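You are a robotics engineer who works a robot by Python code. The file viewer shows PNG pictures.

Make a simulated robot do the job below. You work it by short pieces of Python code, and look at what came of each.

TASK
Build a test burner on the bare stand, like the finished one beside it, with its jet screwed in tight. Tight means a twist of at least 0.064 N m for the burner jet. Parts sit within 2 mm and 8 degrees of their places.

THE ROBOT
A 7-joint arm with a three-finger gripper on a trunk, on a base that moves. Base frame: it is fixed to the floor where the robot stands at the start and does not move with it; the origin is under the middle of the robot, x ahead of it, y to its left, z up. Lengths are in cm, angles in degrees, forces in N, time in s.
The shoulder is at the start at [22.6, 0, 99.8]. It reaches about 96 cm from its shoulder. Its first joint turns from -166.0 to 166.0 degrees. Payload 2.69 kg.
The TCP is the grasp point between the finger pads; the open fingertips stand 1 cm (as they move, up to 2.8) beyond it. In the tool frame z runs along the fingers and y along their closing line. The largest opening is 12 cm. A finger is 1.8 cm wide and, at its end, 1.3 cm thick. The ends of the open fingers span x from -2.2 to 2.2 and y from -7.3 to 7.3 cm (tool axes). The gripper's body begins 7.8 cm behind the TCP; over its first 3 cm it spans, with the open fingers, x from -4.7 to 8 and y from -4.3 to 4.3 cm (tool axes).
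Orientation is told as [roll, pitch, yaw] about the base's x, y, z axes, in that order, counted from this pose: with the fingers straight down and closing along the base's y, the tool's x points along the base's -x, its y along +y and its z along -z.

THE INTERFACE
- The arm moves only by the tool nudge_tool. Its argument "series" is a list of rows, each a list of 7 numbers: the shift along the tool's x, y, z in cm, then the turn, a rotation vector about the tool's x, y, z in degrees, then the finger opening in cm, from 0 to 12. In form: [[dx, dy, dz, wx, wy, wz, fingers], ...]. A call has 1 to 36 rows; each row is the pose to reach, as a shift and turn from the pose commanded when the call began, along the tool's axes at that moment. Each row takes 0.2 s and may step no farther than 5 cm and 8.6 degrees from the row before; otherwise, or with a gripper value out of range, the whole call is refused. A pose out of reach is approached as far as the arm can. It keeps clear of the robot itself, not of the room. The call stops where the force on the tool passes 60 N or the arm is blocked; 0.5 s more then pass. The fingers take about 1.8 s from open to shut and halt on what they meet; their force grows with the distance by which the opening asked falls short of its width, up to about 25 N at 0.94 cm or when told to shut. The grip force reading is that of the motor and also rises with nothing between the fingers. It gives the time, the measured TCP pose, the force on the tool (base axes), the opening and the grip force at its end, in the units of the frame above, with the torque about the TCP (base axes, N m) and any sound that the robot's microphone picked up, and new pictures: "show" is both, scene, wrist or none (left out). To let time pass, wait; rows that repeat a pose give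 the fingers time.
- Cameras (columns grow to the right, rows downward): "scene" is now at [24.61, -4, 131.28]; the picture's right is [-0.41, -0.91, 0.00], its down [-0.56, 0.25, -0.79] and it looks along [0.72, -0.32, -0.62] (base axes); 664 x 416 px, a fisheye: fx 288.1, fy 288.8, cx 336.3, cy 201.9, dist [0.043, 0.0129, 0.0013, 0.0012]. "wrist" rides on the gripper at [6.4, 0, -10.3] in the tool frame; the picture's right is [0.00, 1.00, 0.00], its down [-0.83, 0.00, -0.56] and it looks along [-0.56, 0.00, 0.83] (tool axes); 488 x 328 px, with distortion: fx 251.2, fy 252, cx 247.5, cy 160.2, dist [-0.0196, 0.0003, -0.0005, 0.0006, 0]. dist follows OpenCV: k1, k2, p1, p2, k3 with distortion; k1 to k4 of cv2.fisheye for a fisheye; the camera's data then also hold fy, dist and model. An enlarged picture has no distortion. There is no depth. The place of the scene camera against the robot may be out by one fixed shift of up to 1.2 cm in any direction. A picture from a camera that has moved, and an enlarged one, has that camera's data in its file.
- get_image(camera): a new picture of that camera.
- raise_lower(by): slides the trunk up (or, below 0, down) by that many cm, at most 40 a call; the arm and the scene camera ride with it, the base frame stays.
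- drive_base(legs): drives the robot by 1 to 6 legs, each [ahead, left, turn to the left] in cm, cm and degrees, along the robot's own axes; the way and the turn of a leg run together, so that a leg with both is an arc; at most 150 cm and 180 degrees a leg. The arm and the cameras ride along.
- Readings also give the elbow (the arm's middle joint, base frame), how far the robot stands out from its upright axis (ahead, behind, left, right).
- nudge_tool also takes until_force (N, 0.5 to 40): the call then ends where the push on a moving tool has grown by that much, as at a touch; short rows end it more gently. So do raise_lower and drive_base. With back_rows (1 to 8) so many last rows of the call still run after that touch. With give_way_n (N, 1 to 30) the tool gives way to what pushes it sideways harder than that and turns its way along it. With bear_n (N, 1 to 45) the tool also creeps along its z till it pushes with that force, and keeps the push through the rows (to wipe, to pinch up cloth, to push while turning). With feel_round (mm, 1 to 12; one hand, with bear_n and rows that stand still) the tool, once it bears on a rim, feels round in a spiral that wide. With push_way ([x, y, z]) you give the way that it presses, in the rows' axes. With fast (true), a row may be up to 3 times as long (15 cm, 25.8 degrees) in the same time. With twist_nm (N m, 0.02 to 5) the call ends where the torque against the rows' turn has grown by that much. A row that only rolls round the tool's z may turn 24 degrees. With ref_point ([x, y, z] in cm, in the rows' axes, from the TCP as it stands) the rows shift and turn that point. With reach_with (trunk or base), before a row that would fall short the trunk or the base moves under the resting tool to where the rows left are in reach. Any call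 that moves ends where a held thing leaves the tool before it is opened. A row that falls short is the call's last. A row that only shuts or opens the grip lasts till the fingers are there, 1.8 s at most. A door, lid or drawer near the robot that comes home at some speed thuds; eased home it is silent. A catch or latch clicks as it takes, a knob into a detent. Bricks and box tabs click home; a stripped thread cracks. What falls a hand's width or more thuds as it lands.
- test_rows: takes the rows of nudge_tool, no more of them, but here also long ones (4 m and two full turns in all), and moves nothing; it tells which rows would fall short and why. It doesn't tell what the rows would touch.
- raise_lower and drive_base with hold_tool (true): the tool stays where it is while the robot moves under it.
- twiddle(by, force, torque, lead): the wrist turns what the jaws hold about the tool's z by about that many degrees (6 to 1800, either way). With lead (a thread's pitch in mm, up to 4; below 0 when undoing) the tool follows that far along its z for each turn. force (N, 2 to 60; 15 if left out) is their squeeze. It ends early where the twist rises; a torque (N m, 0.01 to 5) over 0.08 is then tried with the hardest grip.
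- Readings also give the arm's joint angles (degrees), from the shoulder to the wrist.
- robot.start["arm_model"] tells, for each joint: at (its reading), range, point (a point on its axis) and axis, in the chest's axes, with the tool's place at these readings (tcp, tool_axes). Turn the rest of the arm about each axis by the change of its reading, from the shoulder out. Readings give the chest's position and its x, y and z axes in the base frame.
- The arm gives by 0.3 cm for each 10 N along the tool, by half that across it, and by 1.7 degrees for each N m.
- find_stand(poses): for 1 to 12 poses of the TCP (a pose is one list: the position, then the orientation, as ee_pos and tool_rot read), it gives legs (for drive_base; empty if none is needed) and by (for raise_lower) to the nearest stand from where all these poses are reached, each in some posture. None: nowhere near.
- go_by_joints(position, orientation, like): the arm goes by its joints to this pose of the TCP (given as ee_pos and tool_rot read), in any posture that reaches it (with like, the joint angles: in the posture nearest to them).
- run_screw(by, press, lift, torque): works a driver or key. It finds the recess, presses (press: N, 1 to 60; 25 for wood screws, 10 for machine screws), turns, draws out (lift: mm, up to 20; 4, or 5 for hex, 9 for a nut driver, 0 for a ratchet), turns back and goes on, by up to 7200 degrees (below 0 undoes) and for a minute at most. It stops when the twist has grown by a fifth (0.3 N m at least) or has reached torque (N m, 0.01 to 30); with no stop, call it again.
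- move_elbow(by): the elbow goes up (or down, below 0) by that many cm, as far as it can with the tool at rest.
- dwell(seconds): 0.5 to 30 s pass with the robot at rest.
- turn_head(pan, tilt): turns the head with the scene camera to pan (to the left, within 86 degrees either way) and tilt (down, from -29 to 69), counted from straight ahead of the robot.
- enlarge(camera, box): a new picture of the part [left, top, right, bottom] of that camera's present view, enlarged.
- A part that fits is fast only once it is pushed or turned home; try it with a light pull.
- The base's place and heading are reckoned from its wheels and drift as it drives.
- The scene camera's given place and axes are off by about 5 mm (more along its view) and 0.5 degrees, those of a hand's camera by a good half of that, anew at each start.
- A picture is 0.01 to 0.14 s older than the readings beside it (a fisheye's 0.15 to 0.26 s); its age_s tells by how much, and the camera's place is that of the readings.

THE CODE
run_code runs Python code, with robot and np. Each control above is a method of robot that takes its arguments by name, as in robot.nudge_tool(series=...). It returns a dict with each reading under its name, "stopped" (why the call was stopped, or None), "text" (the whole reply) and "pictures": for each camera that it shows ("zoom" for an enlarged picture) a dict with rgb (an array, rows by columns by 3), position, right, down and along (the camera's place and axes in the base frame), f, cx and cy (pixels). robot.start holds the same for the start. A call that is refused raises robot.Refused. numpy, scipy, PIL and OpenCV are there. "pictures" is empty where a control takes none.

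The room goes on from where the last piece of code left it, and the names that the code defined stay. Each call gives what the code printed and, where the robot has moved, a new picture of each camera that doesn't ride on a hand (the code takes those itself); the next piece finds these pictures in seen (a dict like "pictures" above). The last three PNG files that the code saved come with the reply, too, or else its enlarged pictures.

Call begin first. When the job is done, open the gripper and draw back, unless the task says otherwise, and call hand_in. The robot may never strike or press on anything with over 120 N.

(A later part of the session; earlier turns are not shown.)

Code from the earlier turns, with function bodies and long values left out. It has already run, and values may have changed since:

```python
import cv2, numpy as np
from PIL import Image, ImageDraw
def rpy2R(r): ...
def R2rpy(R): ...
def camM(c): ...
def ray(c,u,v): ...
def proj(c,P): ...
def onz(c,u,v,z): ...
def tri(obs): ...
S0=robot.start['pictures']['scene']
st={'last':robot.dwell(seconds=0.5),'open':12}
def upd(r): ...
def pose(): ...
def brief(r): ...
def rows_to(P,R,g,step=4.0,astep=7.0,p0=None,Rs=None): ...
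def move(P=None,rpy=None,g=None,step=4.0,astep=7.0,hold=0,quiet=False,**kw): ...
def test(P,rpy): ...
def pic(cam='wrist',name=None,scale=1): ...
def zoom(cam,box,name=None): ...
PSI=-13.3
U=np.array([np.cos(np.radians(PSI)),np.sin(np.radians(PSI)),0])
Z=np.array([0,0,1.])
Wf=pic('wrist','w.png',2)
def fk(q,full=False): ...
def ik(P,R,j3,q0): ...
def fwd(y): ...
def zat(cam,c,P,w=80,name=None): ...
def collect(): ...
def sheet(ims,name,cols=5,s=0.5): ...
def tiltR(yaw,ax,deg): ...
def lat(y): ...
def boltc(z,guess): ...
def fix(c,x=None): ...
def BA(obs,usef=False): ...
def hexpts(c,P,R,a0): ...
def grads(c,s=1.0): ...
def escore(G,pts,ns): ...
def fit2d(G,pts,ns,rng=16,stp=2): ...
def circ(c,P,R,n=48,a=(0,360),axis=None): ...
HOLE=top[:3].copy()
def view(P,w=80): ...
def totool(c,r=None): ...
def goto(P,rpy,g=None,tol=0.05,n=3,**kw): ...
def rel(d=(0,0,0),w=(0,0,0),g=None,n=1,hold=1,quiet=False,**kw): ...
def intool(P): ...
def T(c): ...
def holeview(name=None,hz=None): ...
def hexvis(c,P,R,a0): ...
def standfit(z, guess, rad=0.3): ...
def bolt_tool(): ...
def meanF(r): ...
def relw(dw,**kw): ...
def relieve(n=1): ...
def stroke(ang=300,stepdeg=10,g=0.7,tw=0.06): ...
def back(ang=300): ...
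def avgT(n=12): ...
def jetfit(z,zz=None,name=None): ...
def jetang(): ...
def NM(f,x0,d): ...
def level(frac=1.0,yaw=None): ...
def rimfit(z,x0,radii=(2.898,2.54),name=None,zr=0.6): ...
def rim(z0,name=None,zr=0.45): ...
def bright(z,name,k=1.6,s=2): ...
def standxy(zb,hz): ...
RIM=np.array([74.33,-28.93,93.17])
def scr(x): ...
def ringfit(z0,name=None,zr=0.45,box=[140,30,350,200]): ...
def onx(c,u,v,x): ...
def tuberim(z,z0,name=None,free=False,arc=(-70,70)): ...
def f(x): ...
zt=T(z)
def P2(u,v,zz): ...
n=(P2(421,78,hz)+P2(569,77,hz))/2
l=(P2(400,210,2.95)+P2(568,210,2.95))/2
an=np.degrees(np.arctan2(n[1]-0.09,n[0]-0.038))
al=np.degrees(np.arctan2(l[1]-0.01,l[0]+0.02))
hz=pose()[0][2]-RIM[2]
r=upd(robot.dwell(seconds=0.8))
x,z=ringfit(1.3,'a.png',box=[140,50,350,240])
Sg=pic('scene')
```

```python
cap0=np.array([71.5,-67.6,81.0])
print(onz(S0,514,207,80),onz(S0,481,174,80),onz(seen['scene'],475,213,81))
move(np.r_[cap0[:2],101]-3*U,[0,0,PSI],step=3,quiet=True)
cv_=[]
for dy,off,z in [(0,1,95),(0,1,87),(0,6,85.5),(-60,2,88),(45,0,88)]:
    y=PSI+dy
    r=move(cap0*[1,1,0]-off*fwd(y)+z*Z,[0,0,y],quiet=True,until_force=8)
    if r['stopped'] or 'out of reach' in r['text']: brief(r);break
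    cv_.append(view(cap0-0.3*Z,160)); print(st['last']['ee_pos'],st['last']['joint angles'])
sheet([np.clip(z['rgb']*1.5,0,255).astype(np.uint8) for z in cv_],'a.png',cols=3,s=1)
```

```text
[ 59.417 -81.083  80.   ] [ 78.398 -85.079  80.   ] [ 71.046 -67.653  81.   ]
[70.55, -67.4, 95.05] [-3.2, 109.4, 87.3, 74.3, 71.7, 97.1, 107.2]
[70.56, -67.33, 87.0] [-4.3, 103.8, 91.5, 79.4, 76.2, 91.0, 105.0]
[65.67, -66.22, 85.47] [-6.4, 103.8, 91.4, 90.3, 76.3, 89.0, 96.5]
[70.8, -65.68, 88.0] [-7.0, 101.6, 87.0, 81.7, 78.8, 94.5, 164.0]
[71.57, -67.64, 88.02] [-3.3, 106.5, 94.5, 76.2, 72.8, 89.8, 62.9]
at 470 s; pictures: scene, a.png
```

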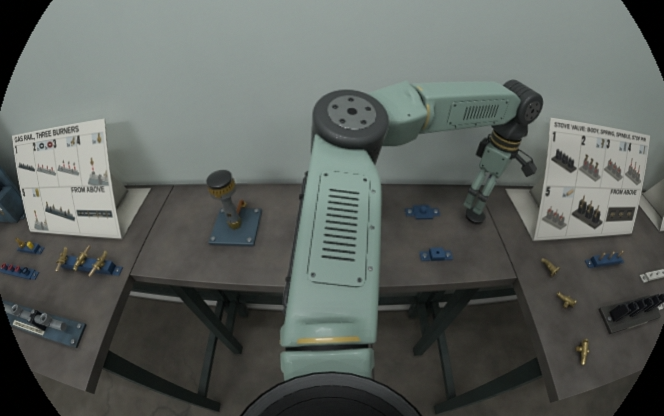

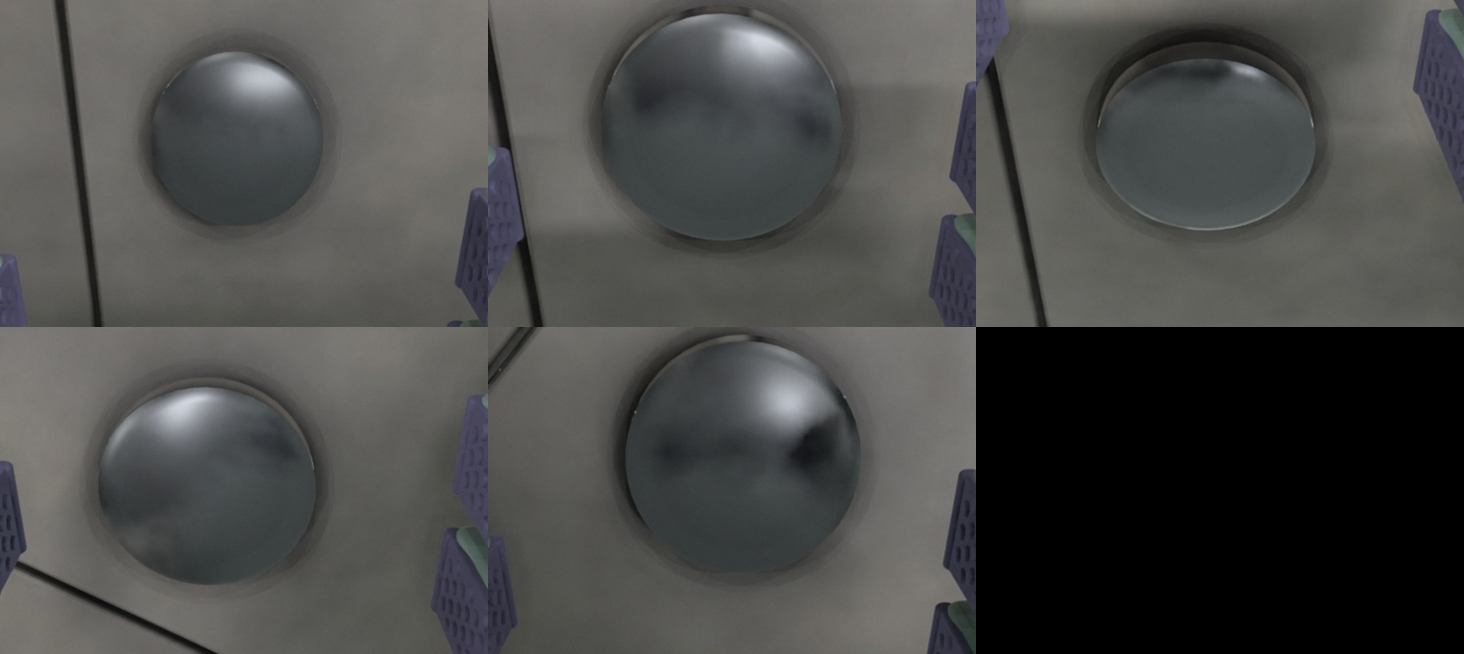

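```python
cvG=[(z,grads(z)) for z in cv_]
cs=[(237,138),(234,126),(230,144),(207,158),(255,130)]
c0,e=tri([(z,*c) for z,c in zip(cv_,cs)]);print(c0,e)
obs_=[];ims=[]
for (z,G),cc in zip(cvG,cs):
    c1=onz(z,*cc,81.1)
    f=lambda x:-escore(G,*circ(z,np.r_[x[:2],81.1],x[2],90))
    b=min((f([c1[0]+a,c1[1]+b,R]),c1[0]+a,c1[1]+b,R) for a in np.arange(-.4,.41,.05) for b in np.arange(-.4,.41,.05) for R in(2.6,2.65,2.7,2.75))
    x=NM(f,b[1:],[.02]*3);print(x); z['ctr']=np.r_[x[:2],81.1];z['R']=x[2]
    obs_.append((z,*proj(z,z['ctr'])[0]))
    im=np.clip(z['rgb']*1.5,0,255).astype(np.uint8)
    for p in circ(z,z['ctr'],x[2])[0]: cv2.circle(im,tuple(np.round(p).astype(int)),1,(255,0,0),-1)
    ims.append(im)
c,e=tri(obs_);print(c,e,[round(z['R']*np.linalg.norm(c-z['position'])/np.linalg.norm(z['ctr']-z['position']),3) for z in cv_])
z,G=cvG[2];cd=np.degrees(np.arctan2(*(z['position']-z['ctr'])[1::-1]))
print([(round(h,2),round(float(escore(G,*circ(z,z['ctr']-h*Z,z['R'],48,a=(cd-60,cd+60)))),2)) for h in np.arange(.3,1.3,.05)])
sheet(ims,'a.png',cols=3,s=1)
```

```text
[ 70.558 -67.716  80.843] [0.069, 0.132, 0.138, 0.04, 0.114]
[ 70.682 -67.818   2.747]
[ 70.595 -67.673   2.733]
[ 70.714 -67.822   2.741]
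[ 70.581 -67.785   2.731]
[ 70.717 -67.76    2.746]
[ 70.626 -67.762  81.185] [0.059, 0.113, 0.044, 0.055, 0.069] [np.float64(2.737), np.float64(2.724), np.float64(2.723), np.float64(2.719), np.float64(2.731)]
[(np.float64(0.3), 0.19), (np.float64(0.35), 0.19), (np.float64(0.4), 0.18), (np.float64(0.45), 0.17), (np.float64(0.5), 0.17), (np.float64(0.55), 0.18), (np.float64(0.6), 0.16), (np.float64(0.65), 0.26), (np.float64(0.7), 0.4), (np.float64(0.75), 0.48), (np.float64(0.8), 0.45), (np.float64(0.85), 0.32), (np.float64(0.9), 0.19), (np.float64(0.95), 0.21), (np.float64(1.0), 0.2), (np.float64(1.05), 0.19), (np.float64(1.1), 0.19), (np.float64(1.15), 0.2), (np.float64(1.2), 0.21), (np.float64(1.25), 0.21)]
at 470 s; pictures: a.png
```

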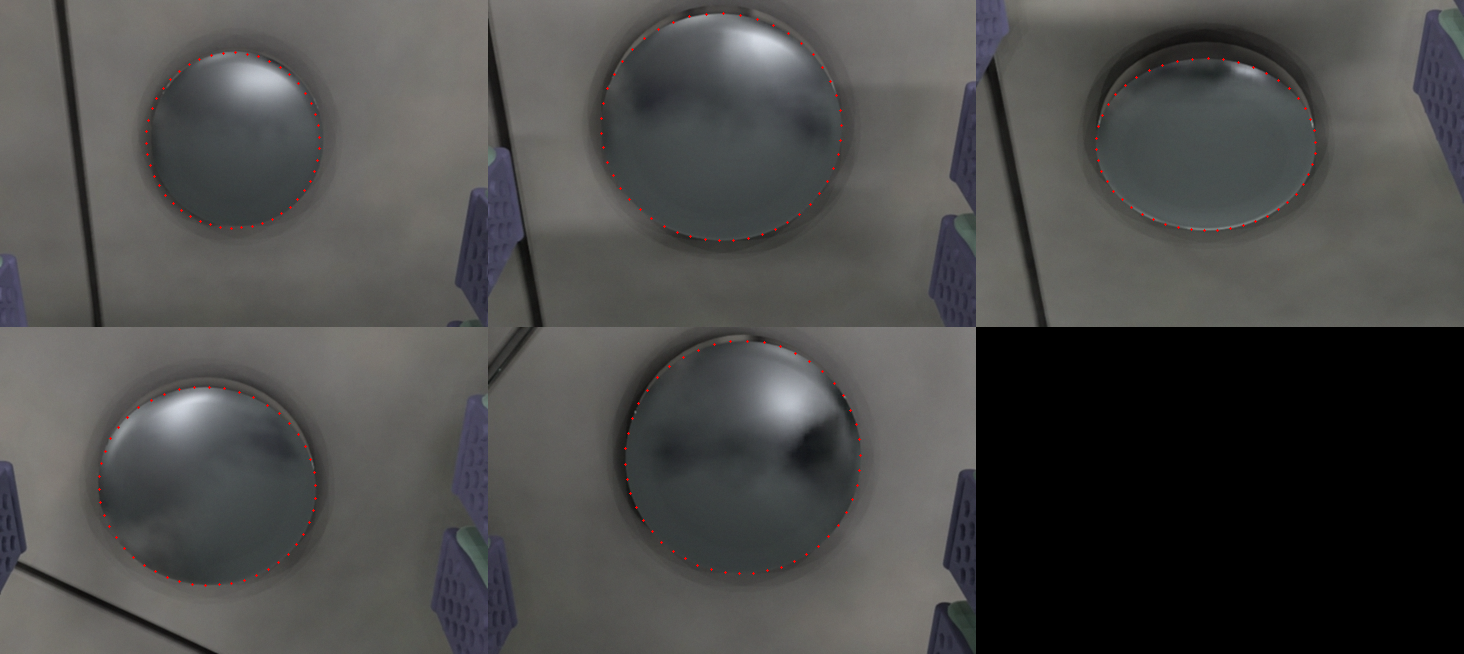

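```python
CAP=np.r_[c[:2],81.25]
move(np.r_[CAP[:2],86],[0,0,PSI],g=6.5,hold=3)
def capfit(z0,name=None,box=[140,40,350,230],free=False):
    z=fix(zoom('wrist',box)); zt=T(z);G=grads(z)
    f=lambda x:-escore(G,*circ(zt,np.r_[x[:2],x[2] if free else z0],2.715,90))
    b=min((f([a,b,z0]),a,b) for a in np.arange(-.4,.41,.05) for b in np.arange(-.4,.41,.05))
    x=NM(f,[b[1],b[2],z0],[.02,.02,.05])
    if not free: x[2]=z0
    if name:
        im=cv2.resize(np.clip(z['rgb']*1.3,0,255).astype(np.uint8),None,fx=2,fy=2,interpolation=cv2.INTER_CUBIC)
        for p in circ(zt,x,2.715)[0]: cv2.circle(im,tuple(np.round(p*2+.5).astype(int)),1,(255,0,0),-1)
        Image.fromarray(im).save(name)
    return x
x=capfit(pose()[0][2]-CAP[2],'a.png');print(x,capfit(x[2],free=True))
rel([x[0],x[1],2.2],w=level(0.6),n=5,hold=3,until_force=3)
x=capfit(pose()[0][2]-CAP[2],'b.png');print(x,capfit(x[2],free=True))
```

```text
t 472.0 pos [70.55, -67.62, 85.9] rot [-0.1, -0.4, -13.4] F [-0.8, -0.4, -0.1] T [-0.02, -0.01, -0.04] open 6.46 gf 0.2 stop None J [-3.9, 102.9, 92.4, 79.4, 77.1, 89.9, 104.8]
   > mean force: [0.23, 0.08, -0.13]
   > joints allow a turn about the tool's z of: [60.0, -280.0]
[-0.039  0.048  4.65 ] [-0.064  0.041  4.716]
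t 473.8 pos [70.75, -67.64, 83.95] rot [-0.1, 0.2, -13.3] F [-0.2, 0.4, 0.8] T [-0.01, 0.0, -0.03] open 6.46 gf 0.1 stop None J [-3.9, 101.3, 93.6, 79.5, 78.1, 88.6, 104.8]
   > mean force: [-0.36, -0.05, -0.01]
   > joints allow a turn about the tool's z of: [60.0, -280.0]
[-0.083  0.037  2.7  ] [-0.016  0.035  2.552]
at 474 s; pictures: scene, a.png, b.png
```

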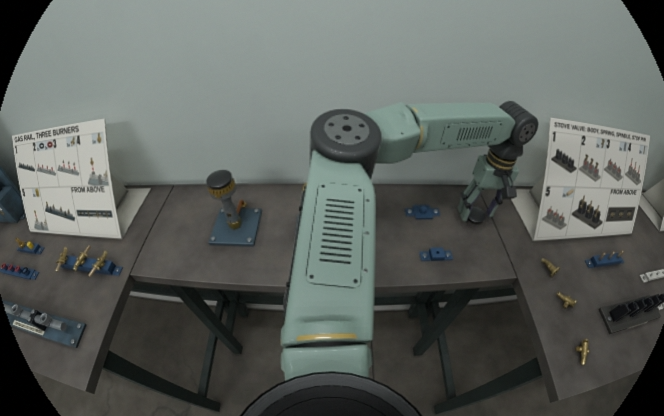

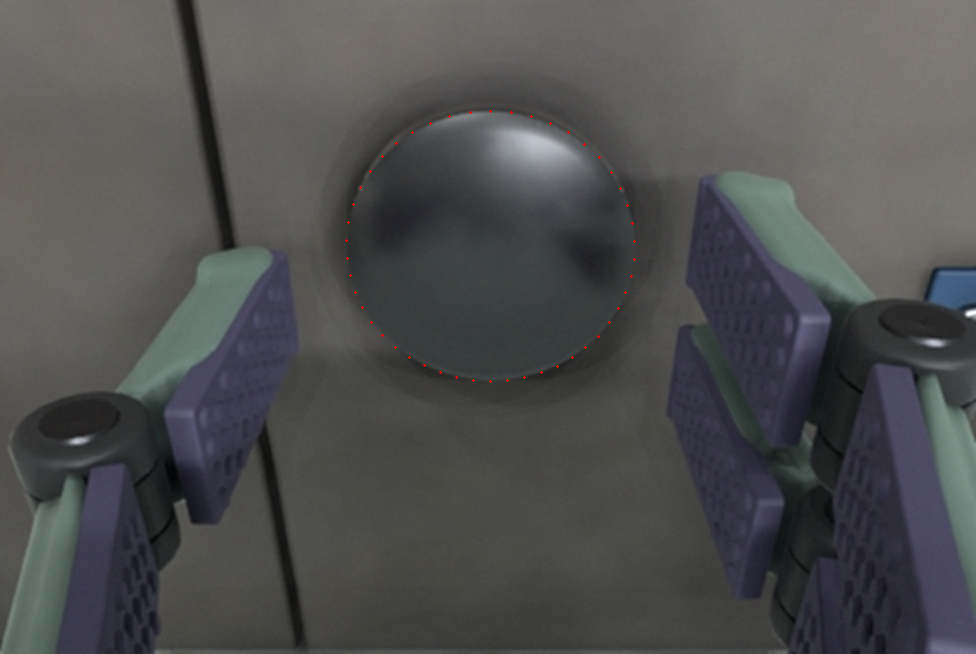

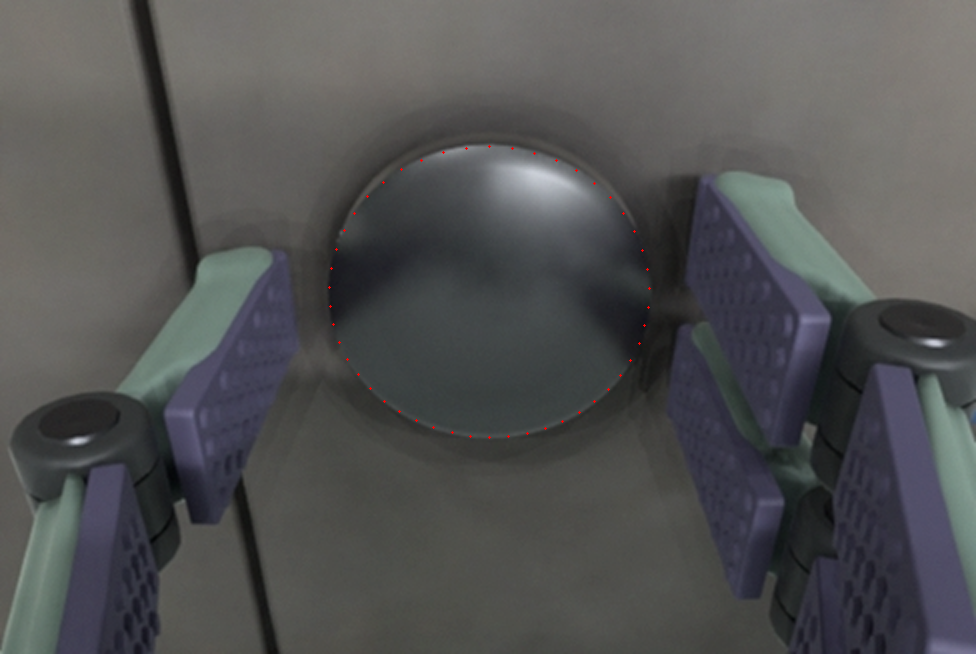

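```python
rel([0,0.02,0.68],n=4,hold=3,until_force=3)
print(capfit(1.9,free=True))
rel(g=4.0,hold=6)
print(capfit(1.9,'a.png',free=True))
rel([0,0,-0.6],n=4,hold=4)
print(capfit(1.9,free=True))
rel([0,0,-3],n=5,hold=3)
print(capfit(1.9,'b.png',free=True))
Sg=pic('scene'); Zg=zat('scene',Sg,pose()[0]-3*Z,45,'c.png')
```

```text
t 475.4 pos [70.7, -67.78, 83.19] rot [-0.1, 0.2, -13.3] F [-0.4, 0.1, -0.6] T [-0.01, 0.0, 0.0] open 6.46 gf 0.1 stop None J [-3.9, 100.7, 94.0, 79.7, 78.5, 88.0, 104.7]
   > mean force: [0.07, 0.3, -0.13]
   > joints allow a turn about the tool's z of: [60.0, -280.0]
[0.007 0.065 1.806]
t 477.6 pos [70.7, -67.78, 83.2] rot [0.0, 0.2, -13.3] F [-0.2, -0.1, -0.1] T [0.03, -0.04, 0.01] open 5.29 gf 24.4 stop None J [-3.8, 100.7, 94.0, 79.7, 78.5, 88.0, 104.7]
   > mean force: [-0.17, 0.2, 0.08]
   > joints allow a turn about the tool's z of: [60.0, -280.0]
[0.031 0.04  1.784]
t 479.3 pos [70.79, -67.63, 83.59] rot [0.0, 0.2, -13.3] F [0.8, 0.5, -1.5] T [0.07, 0.01, 0.02] open 5.29 gf 24.9 stop None J [-3.9, 101.1, 93.7, 79.5, 78.2, 88.5, 104.8]
   > mean force: [0.17, -0.39, -1.76]
   > joints allow a turn about the tool's z of: [60.0, -280.0]
[0.004 0.032 1.818]
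t 481.0 pos [70.64, -67.59, 86.67] rot [0.0, 0.2, -13.3] F [-0.3, -0.2, -2.1] T [0.0, 0.02, 0.01] open 5.29 gf 24.4 stop None J [-3.7, 103.2, 91.9, 78.5, 76.4, 90.8, 105.3]
   > mean force: [-0.26, -0.25, -1.66]
   > joints allow a turn about the tool's z of: [60.0, -280.0]
[0.004 0.03  1.821]
at 481 s; pictures: scene, a.png, b.png, c.png
```

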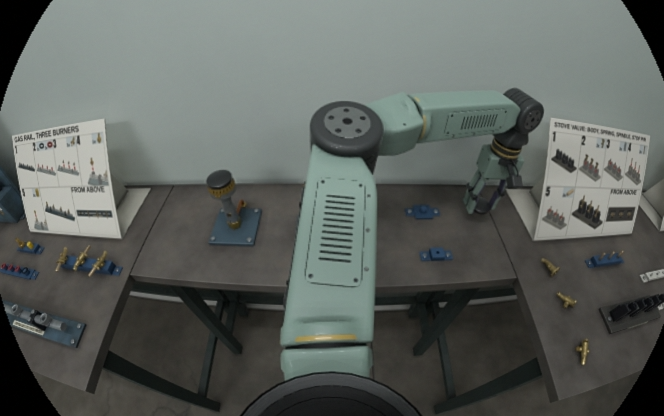

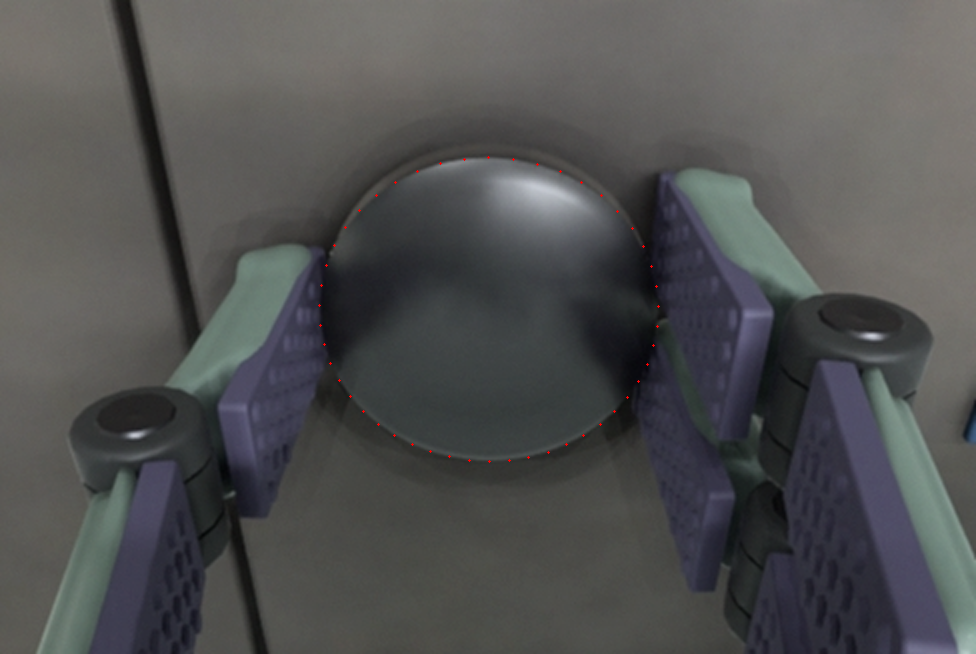

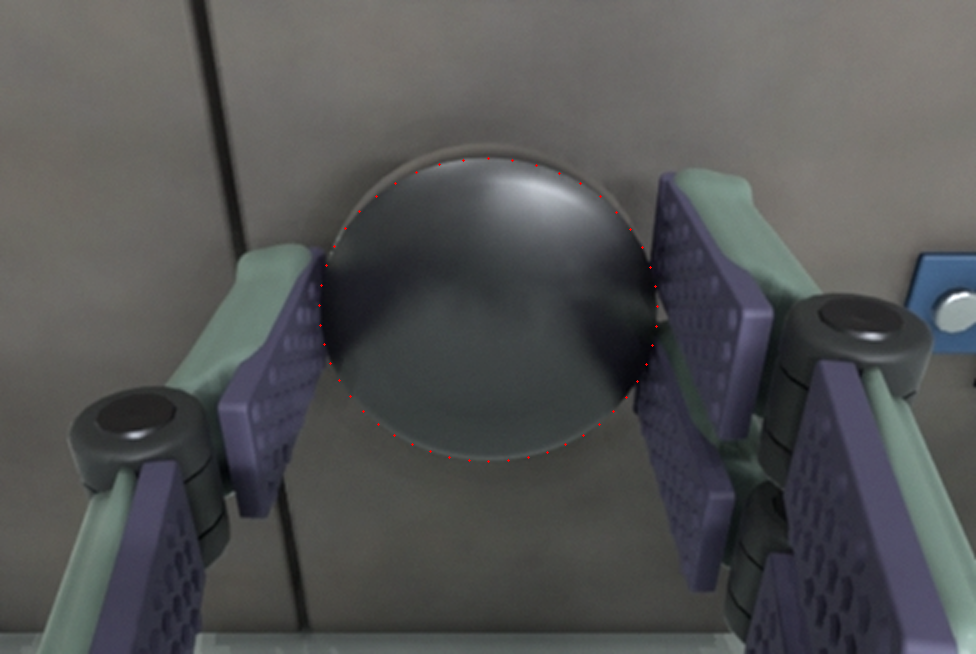

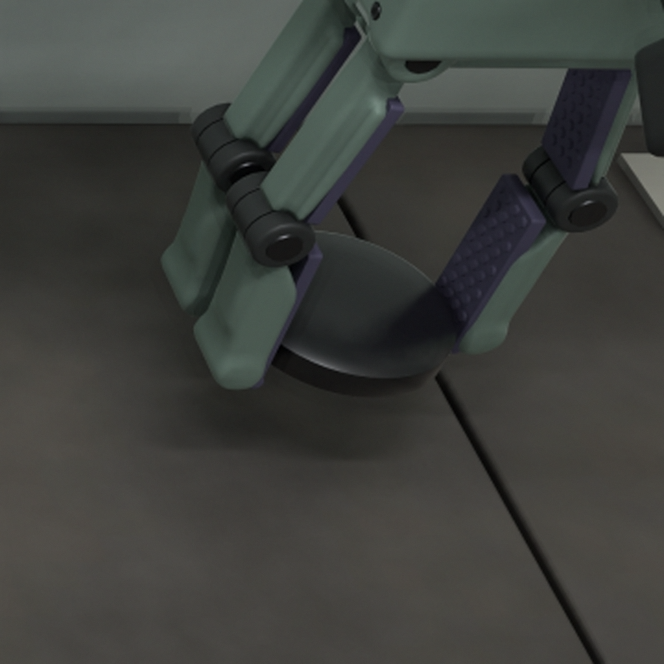

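```python
p=pose()[0]
move(np.r_[p[:2],102],[0,0,PSI],step=2,quiet=True)
move(np.r_[RIM[:2],102.5],[0,0,PSI],step=1.8,hold=3)
print(capfit(1.82,free=True))
RT=94.52
def ringunder(name=None,arc=(-65,65),box=[180,40,310,127]):
    z=fix(zoom('wrist',box));zt=T(z);G=grads(z);hz=pose()[0][2]-RT
    def P(x):
        out=[circ(zt,np.r_[x,hz],2.6,50,a=arc)]
        if hz>6: out.append(circ(zt,np.r_[x,hz],1.574,30,a=(-50,50)))
        return np.concatenate([o[0] for o in out]),np.concatenate([o[1] for o in out])
    f=lambda x:-escore(G,*P(x))
    b=min((f([a,b]),a,b) for a in np.arange(-.32,.33,.04) for b in np.arange(-.32,.33,.04))
    x=NM(f,b[1:],[.02,.02])
    if name:
        im=cv2.resize(z['rgb'],None,fx=2,fy=2,interpolation=cv2.INTER_CUBIC)
        for p in P(x)[0][::2]: cv2.circle(im,tuple(np.round(p*2+.5).astype(int)),1,(255,0,0),-1)
        Image.fromarray(im).save(name)
    return x,hz
x,hz=ringunder('a.png');print(x,hz)
Sg=pic('scene'); Zg=zat('scene',Sg,np.r_[RIM[:2],97],70,'c.png')
```

```text
t 488.1 pos [74.17, -28.83, 102.69] rot [0.3, 0.2, -13.3] F [0.3, 0.8, -1.5] T [-0.01, 0.02, -0.01] open 5.29 gf 25.0 stop None J [-61.3, 109.6, 65.6, 104.2, 63.9, 107.5, 128.8]
   > mean force: [-0.21, 0.7, -2.21]
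   > joints allow a turn about the tool's z of: [40.0, -300.0]
[0.002 0.036 1.869]
[-0.092  0.001] 8.170000000000002
at 488 s; pictures: scene, a.png, c.png
```

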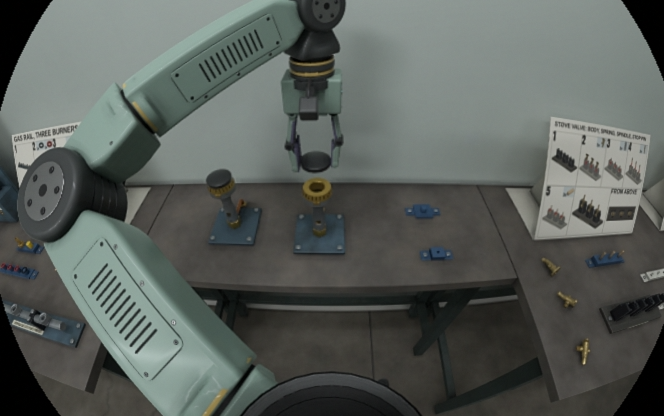

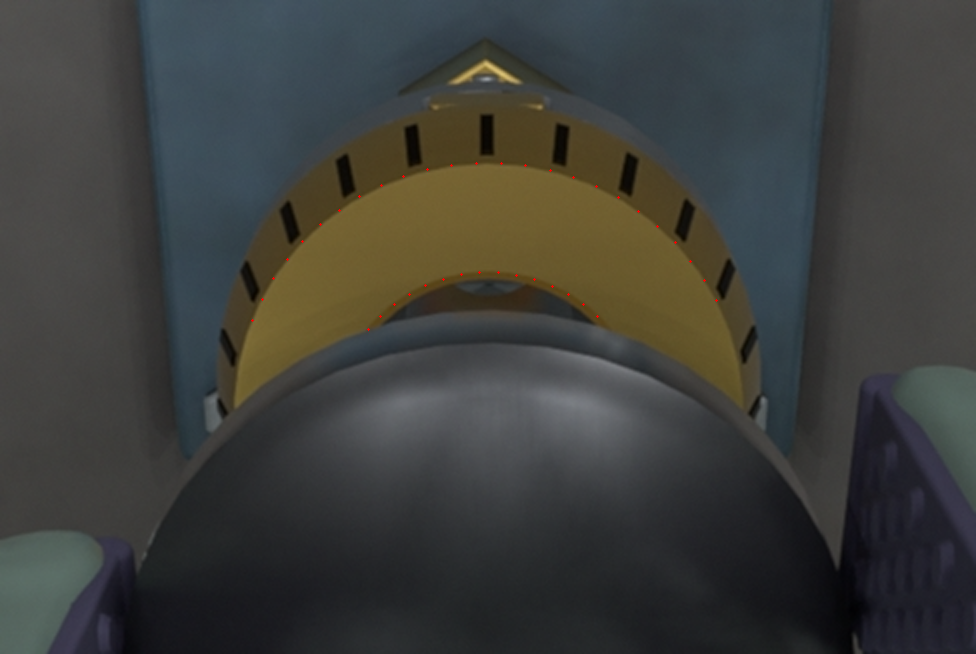

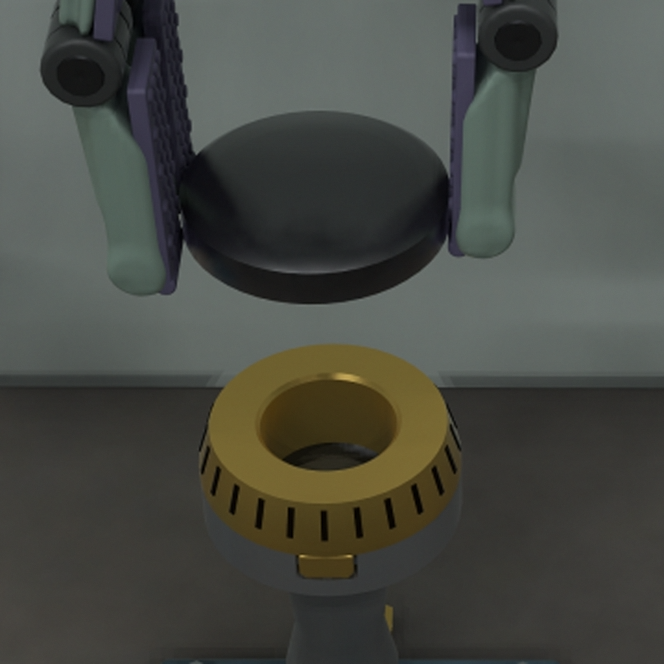

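```python
rel([-0.08,-0.03,4.2],n=12,hold=3,until_force=2.5)
x,hz=ringunder('a.png',arc=(-45,45),box=[180,55,310,142]);print(x,hz,capfit(1.82,free=True))
Sg=pic('scene'); Zg=zat('scene',Sg,np.r_[RIM[:2],95],55,'c.png')
```

```text
t 491.3 pos [74.4, -28.84, 98.31] rot [0.3, 0.2, -13.3] F [-0.5, -0.4, -2.3] T [-0.01, -0.08, 0.0] open 5.29 gf 24.4 stop None J [-62.1, 106.2, 68.8, 108.3, 67.3, 104.3, 127.8]
   > mean force: [0.25, 0.09, -1.74]
   > joints allow a turn about the tool's z of: [40.0, -300.0]
[-0.239 -0.106] 3.7900000000000063 [0.115 0.071 1.79 ]
at 491 s; pictures: scene, a.png, c.png
```

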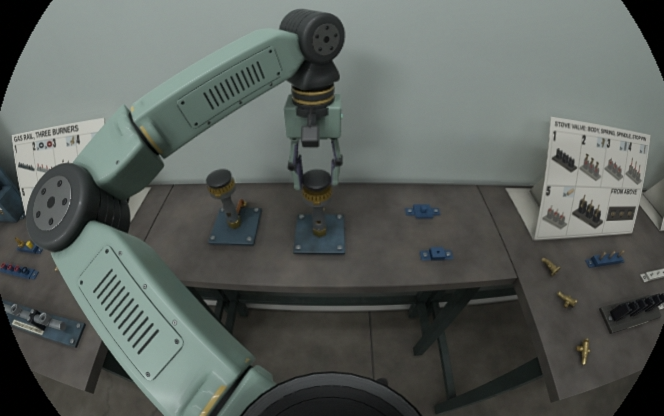

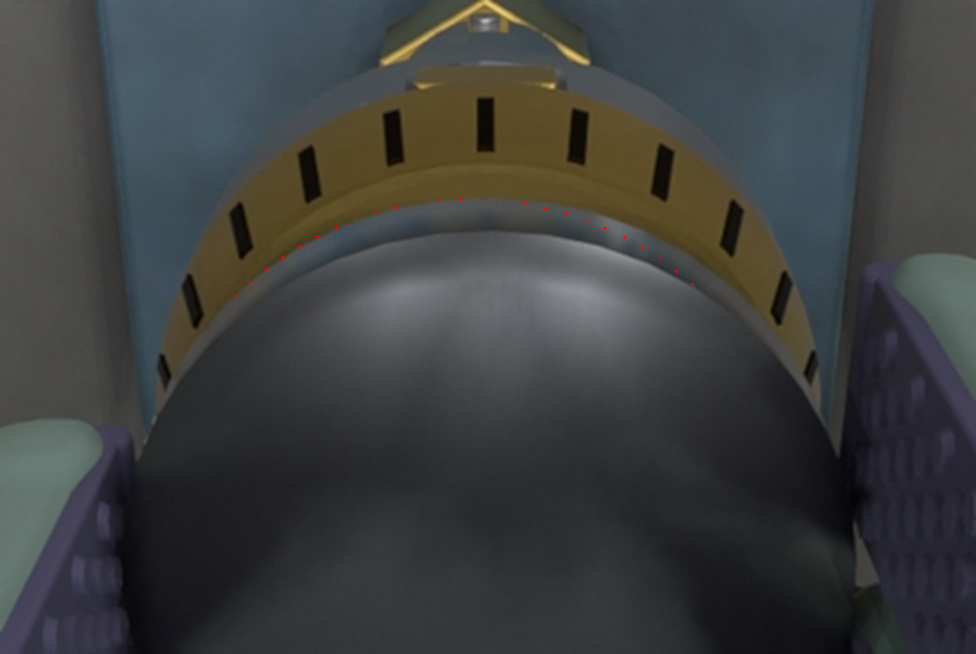

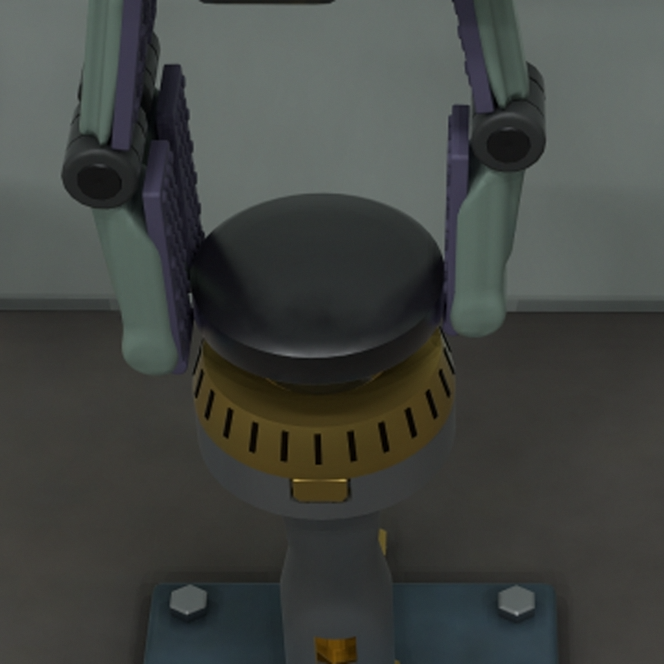

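```python
z=fix(zoom('wrist',[180,55,310,142]));zt=T(z)
e=P2(486,166,3.87); print(e,e[0]-2.6, P2(486,125,3.87+.6))
dx,dy=e[0]-2.6-0.003,e[1]-0.03
print(dx,dy)
if abs(dx)<0.15 and abs(dy)<0.15:
    r=rel([dx,dy,0],hold=2,quiet=True)
    r=rel([0,0,1.8],n=20,hold=2,until_force=3.5)
    r=upd(robot.dwell(seconds=0.8));brief(r)
z=fix(zoom('wrist',[140,40,350,230]));bright(z,'a.png',1.2)
Sg=pic('scene'); Zg=zat('scene',Sg,np.r_[RIM[:2],95],55,'c.png')
```

```text
[2.587 0.012 3.87 ] -0.013011706584311611 [2.739 0.007 4.47 ]
-0.01601170658431161 -0.018145343984162163
t 496.0 pos [74.23, -29.05, 97.07] rot [0.2, 0.2, -13.3] F [-0.2, 0.4, 0.0] T [-0.06, 0.02, -0.01] open 5.29 gf 25.5 stop stopped in row 17: the force on the tool changed by as much as was asked; the commanded pose now lies on the row's line, as far along as the tool got J [-62.2, 105.2, 69.8, 109.5, 68.4, 103.4, 127.5]
   > joints allow a turn about the tool's z of: [40.0, -300.0]
   > stopped in row 17: the force on the tool changed by as much as was asked; the commanded pose now lies on the row's line, as far along as the tool got
t 496.8 pos [74.23, -29.05, 97.07] rot [0.2, 0.2, -13.3] F [0.0, -0.1, 0.6] T [-0.08, 0.03, 0.03] open 5.29 gf 24.6 stop None J [-62.2, 105.2, 69.8, 109.5, 68.4, 103.4, 127.5]
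   > mean force: [-0.08, 0.19, 0.3]
at 497 s; pictures: scene, a.png, c.png
```

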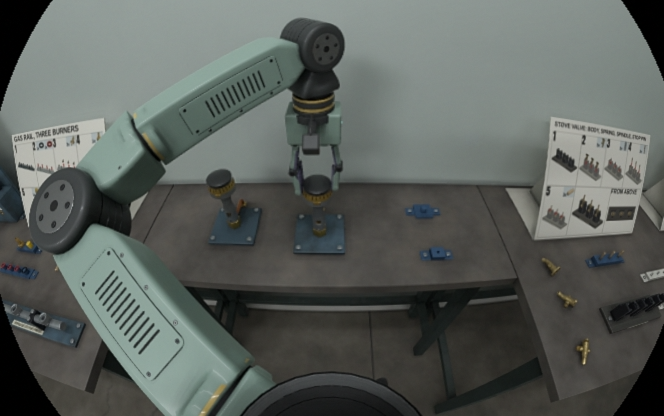

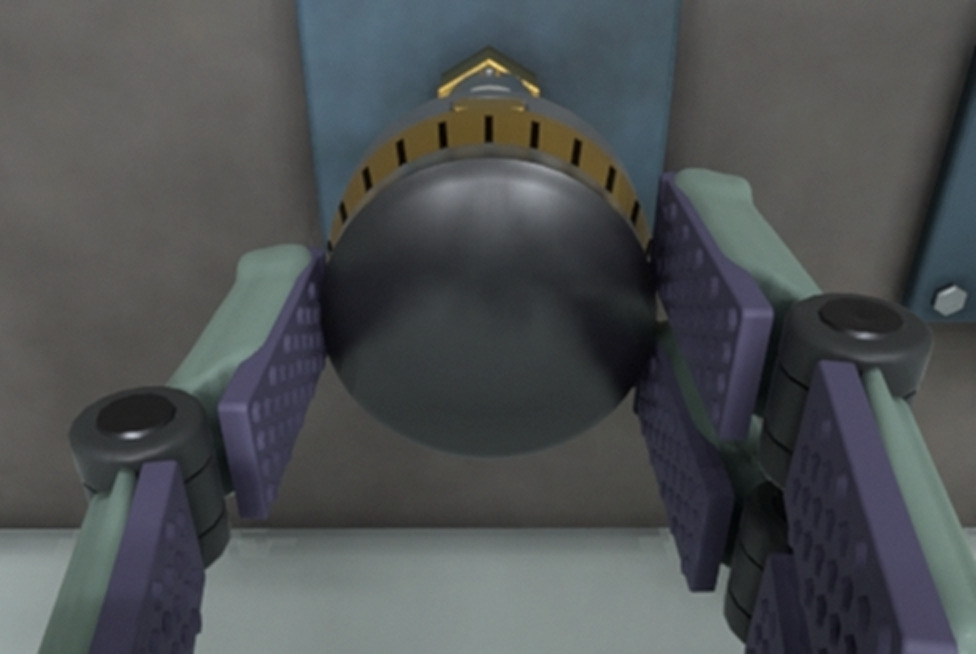

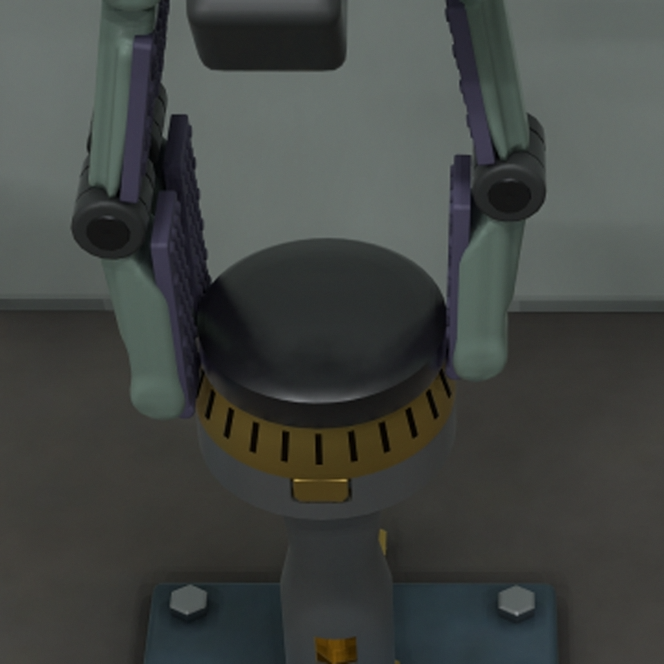

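```python
rel(g=6.0,hold=3)
rel(g=9,hold=2,quiet=True)
rel([0,0,-6],n=5,hold=1,quiet=True)
new=np.r_[HOLE[:2],0]
move(new-15*U+103*Z,[0,0,PSI],g=12,quiet=True)
move(new-15*U+97*Z,tiltR(PSI,[0,1,0],-14),hold=3,until_force=6)
A=view(new+88.5*Z,230)
# the finished burner's place, from its bolts
fb=[onz(fix(Wf),u/2,v/2,81.25) for u,v in[(397,300),(553,300),(411,414),(544,414)]]; FIN=np.mean(fb,0)*[1,1,0];print(FIN)
move(FIN-15*U+97*Z,tiltR(PSI,[0,1,0],-14),hold=3,step=2,until_force=6)
Bv=view(FIN+88.5*Z,230)
sheet([np.clip(z['rgb'][::-1,::-1][:,120:370]*1.3,0,255).astype(np.uint8) for z in (Bv,A)],'a.png',cols=2,s=2.6)
```

```text
t 498.1 pos [74.22, -29.05, 97.07] rot [0.2, 0.2, -13.3] F [-0.9, 0.4, 0.5] T [0.01, 0.0, -0.01] open 5.96 gf 0.2 stop None J [-62.2, 105.2, 69.8, 109.5, 68.4, 103.4, 127.5]
   > mean force: [-0.01, 0.14, -0.07]
   > joints allow a turn about the tool's z of: [40.0, -300.0]
t 505.1 pos [59.64, -25.52, 97.0] rot [-0.1, -13.6, -13.3] F [-0.2, 0.7, -0.4] T [0.01, 0.01, 0.01] open 11.94 gf 0.1 stop None J [-85.6, 103.5, 50.7, 142.9, 62.4, 95.0, 115.6]
   > mean force: [0.03, 0.0, -0.45]
   > joints allow a turn about the tool's z of: [60.0, -50.0]
[80.725 -9.923  0.   ]
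t 514.4 pos [66.15, -6.53, 96.97] rot [0.0, -14.0, -13.2] F [0.0, 0.2, 0.9] T [0.03, 0.0, 0.0] open 11.94 gf 0.0 stop None J [-106.3, 94.4, 58.6, 127.0, 72.6, 99.0, 155.2]
   > mean force: [0.42, 0.46, -0.12]
   > joints allow a turn about the tool's z of: [20.0, -120.0]
at 515 s; pictures: scene, a.png
```

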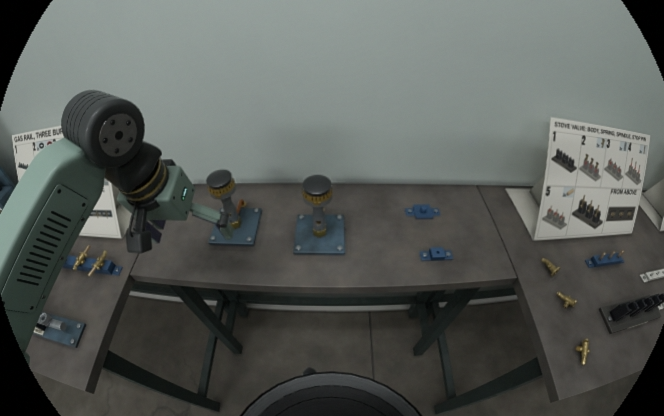

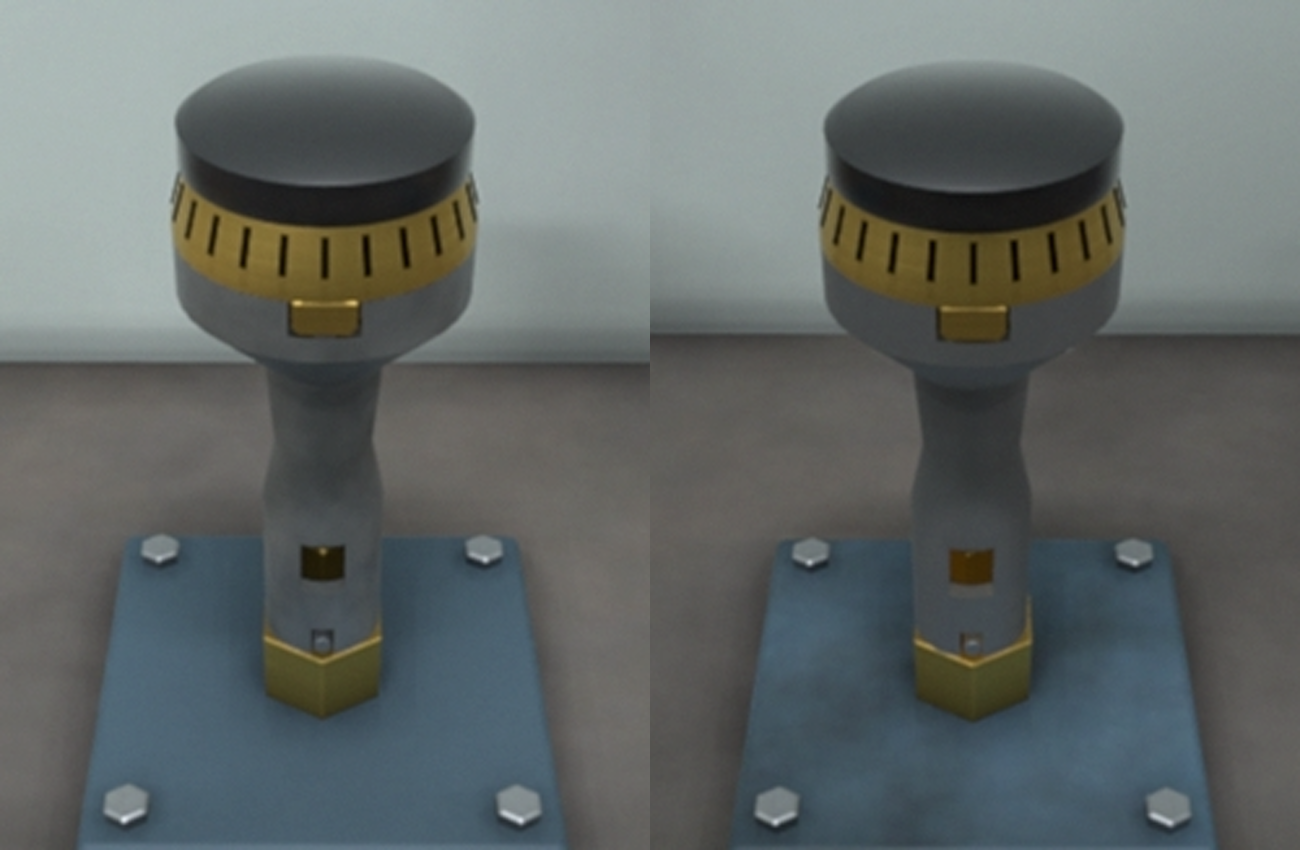

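```python
move(FIN-17*U+106*Z,[0,0,PSI+20],g=12,hold=2)
upd(robot.dwell(seconds=2))
Sg=pic('scene'); zoom('scene',[180,150,500,290],'a.png');
```

```text
t 516.4 pos [64.08, -6.11, 106.1] rot [-0.2, -0.4, 6.3] F [0.0, -0.7, 0.7] T [0.0, -0.03, 0.0] open 11.94 gf 0.0 stop None J [-102.9, 110.7, 56.3, 111.9, 56.3, 110.1, 138.9]
   > mean force: [-0.39, -0.2, 0.87]
   > joints allow a turn about the tool's z of: [30.0, 0.0]
at 518 s; pictures: scene, a.png
```

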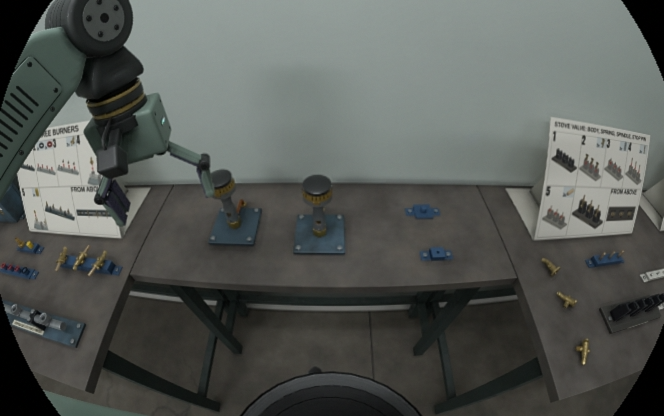

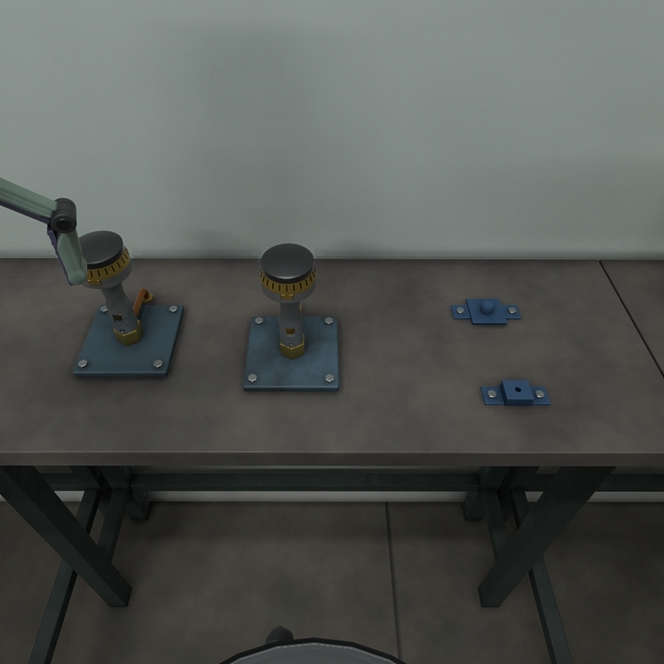

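Request:
hand_in()

```text
Handed in.
```

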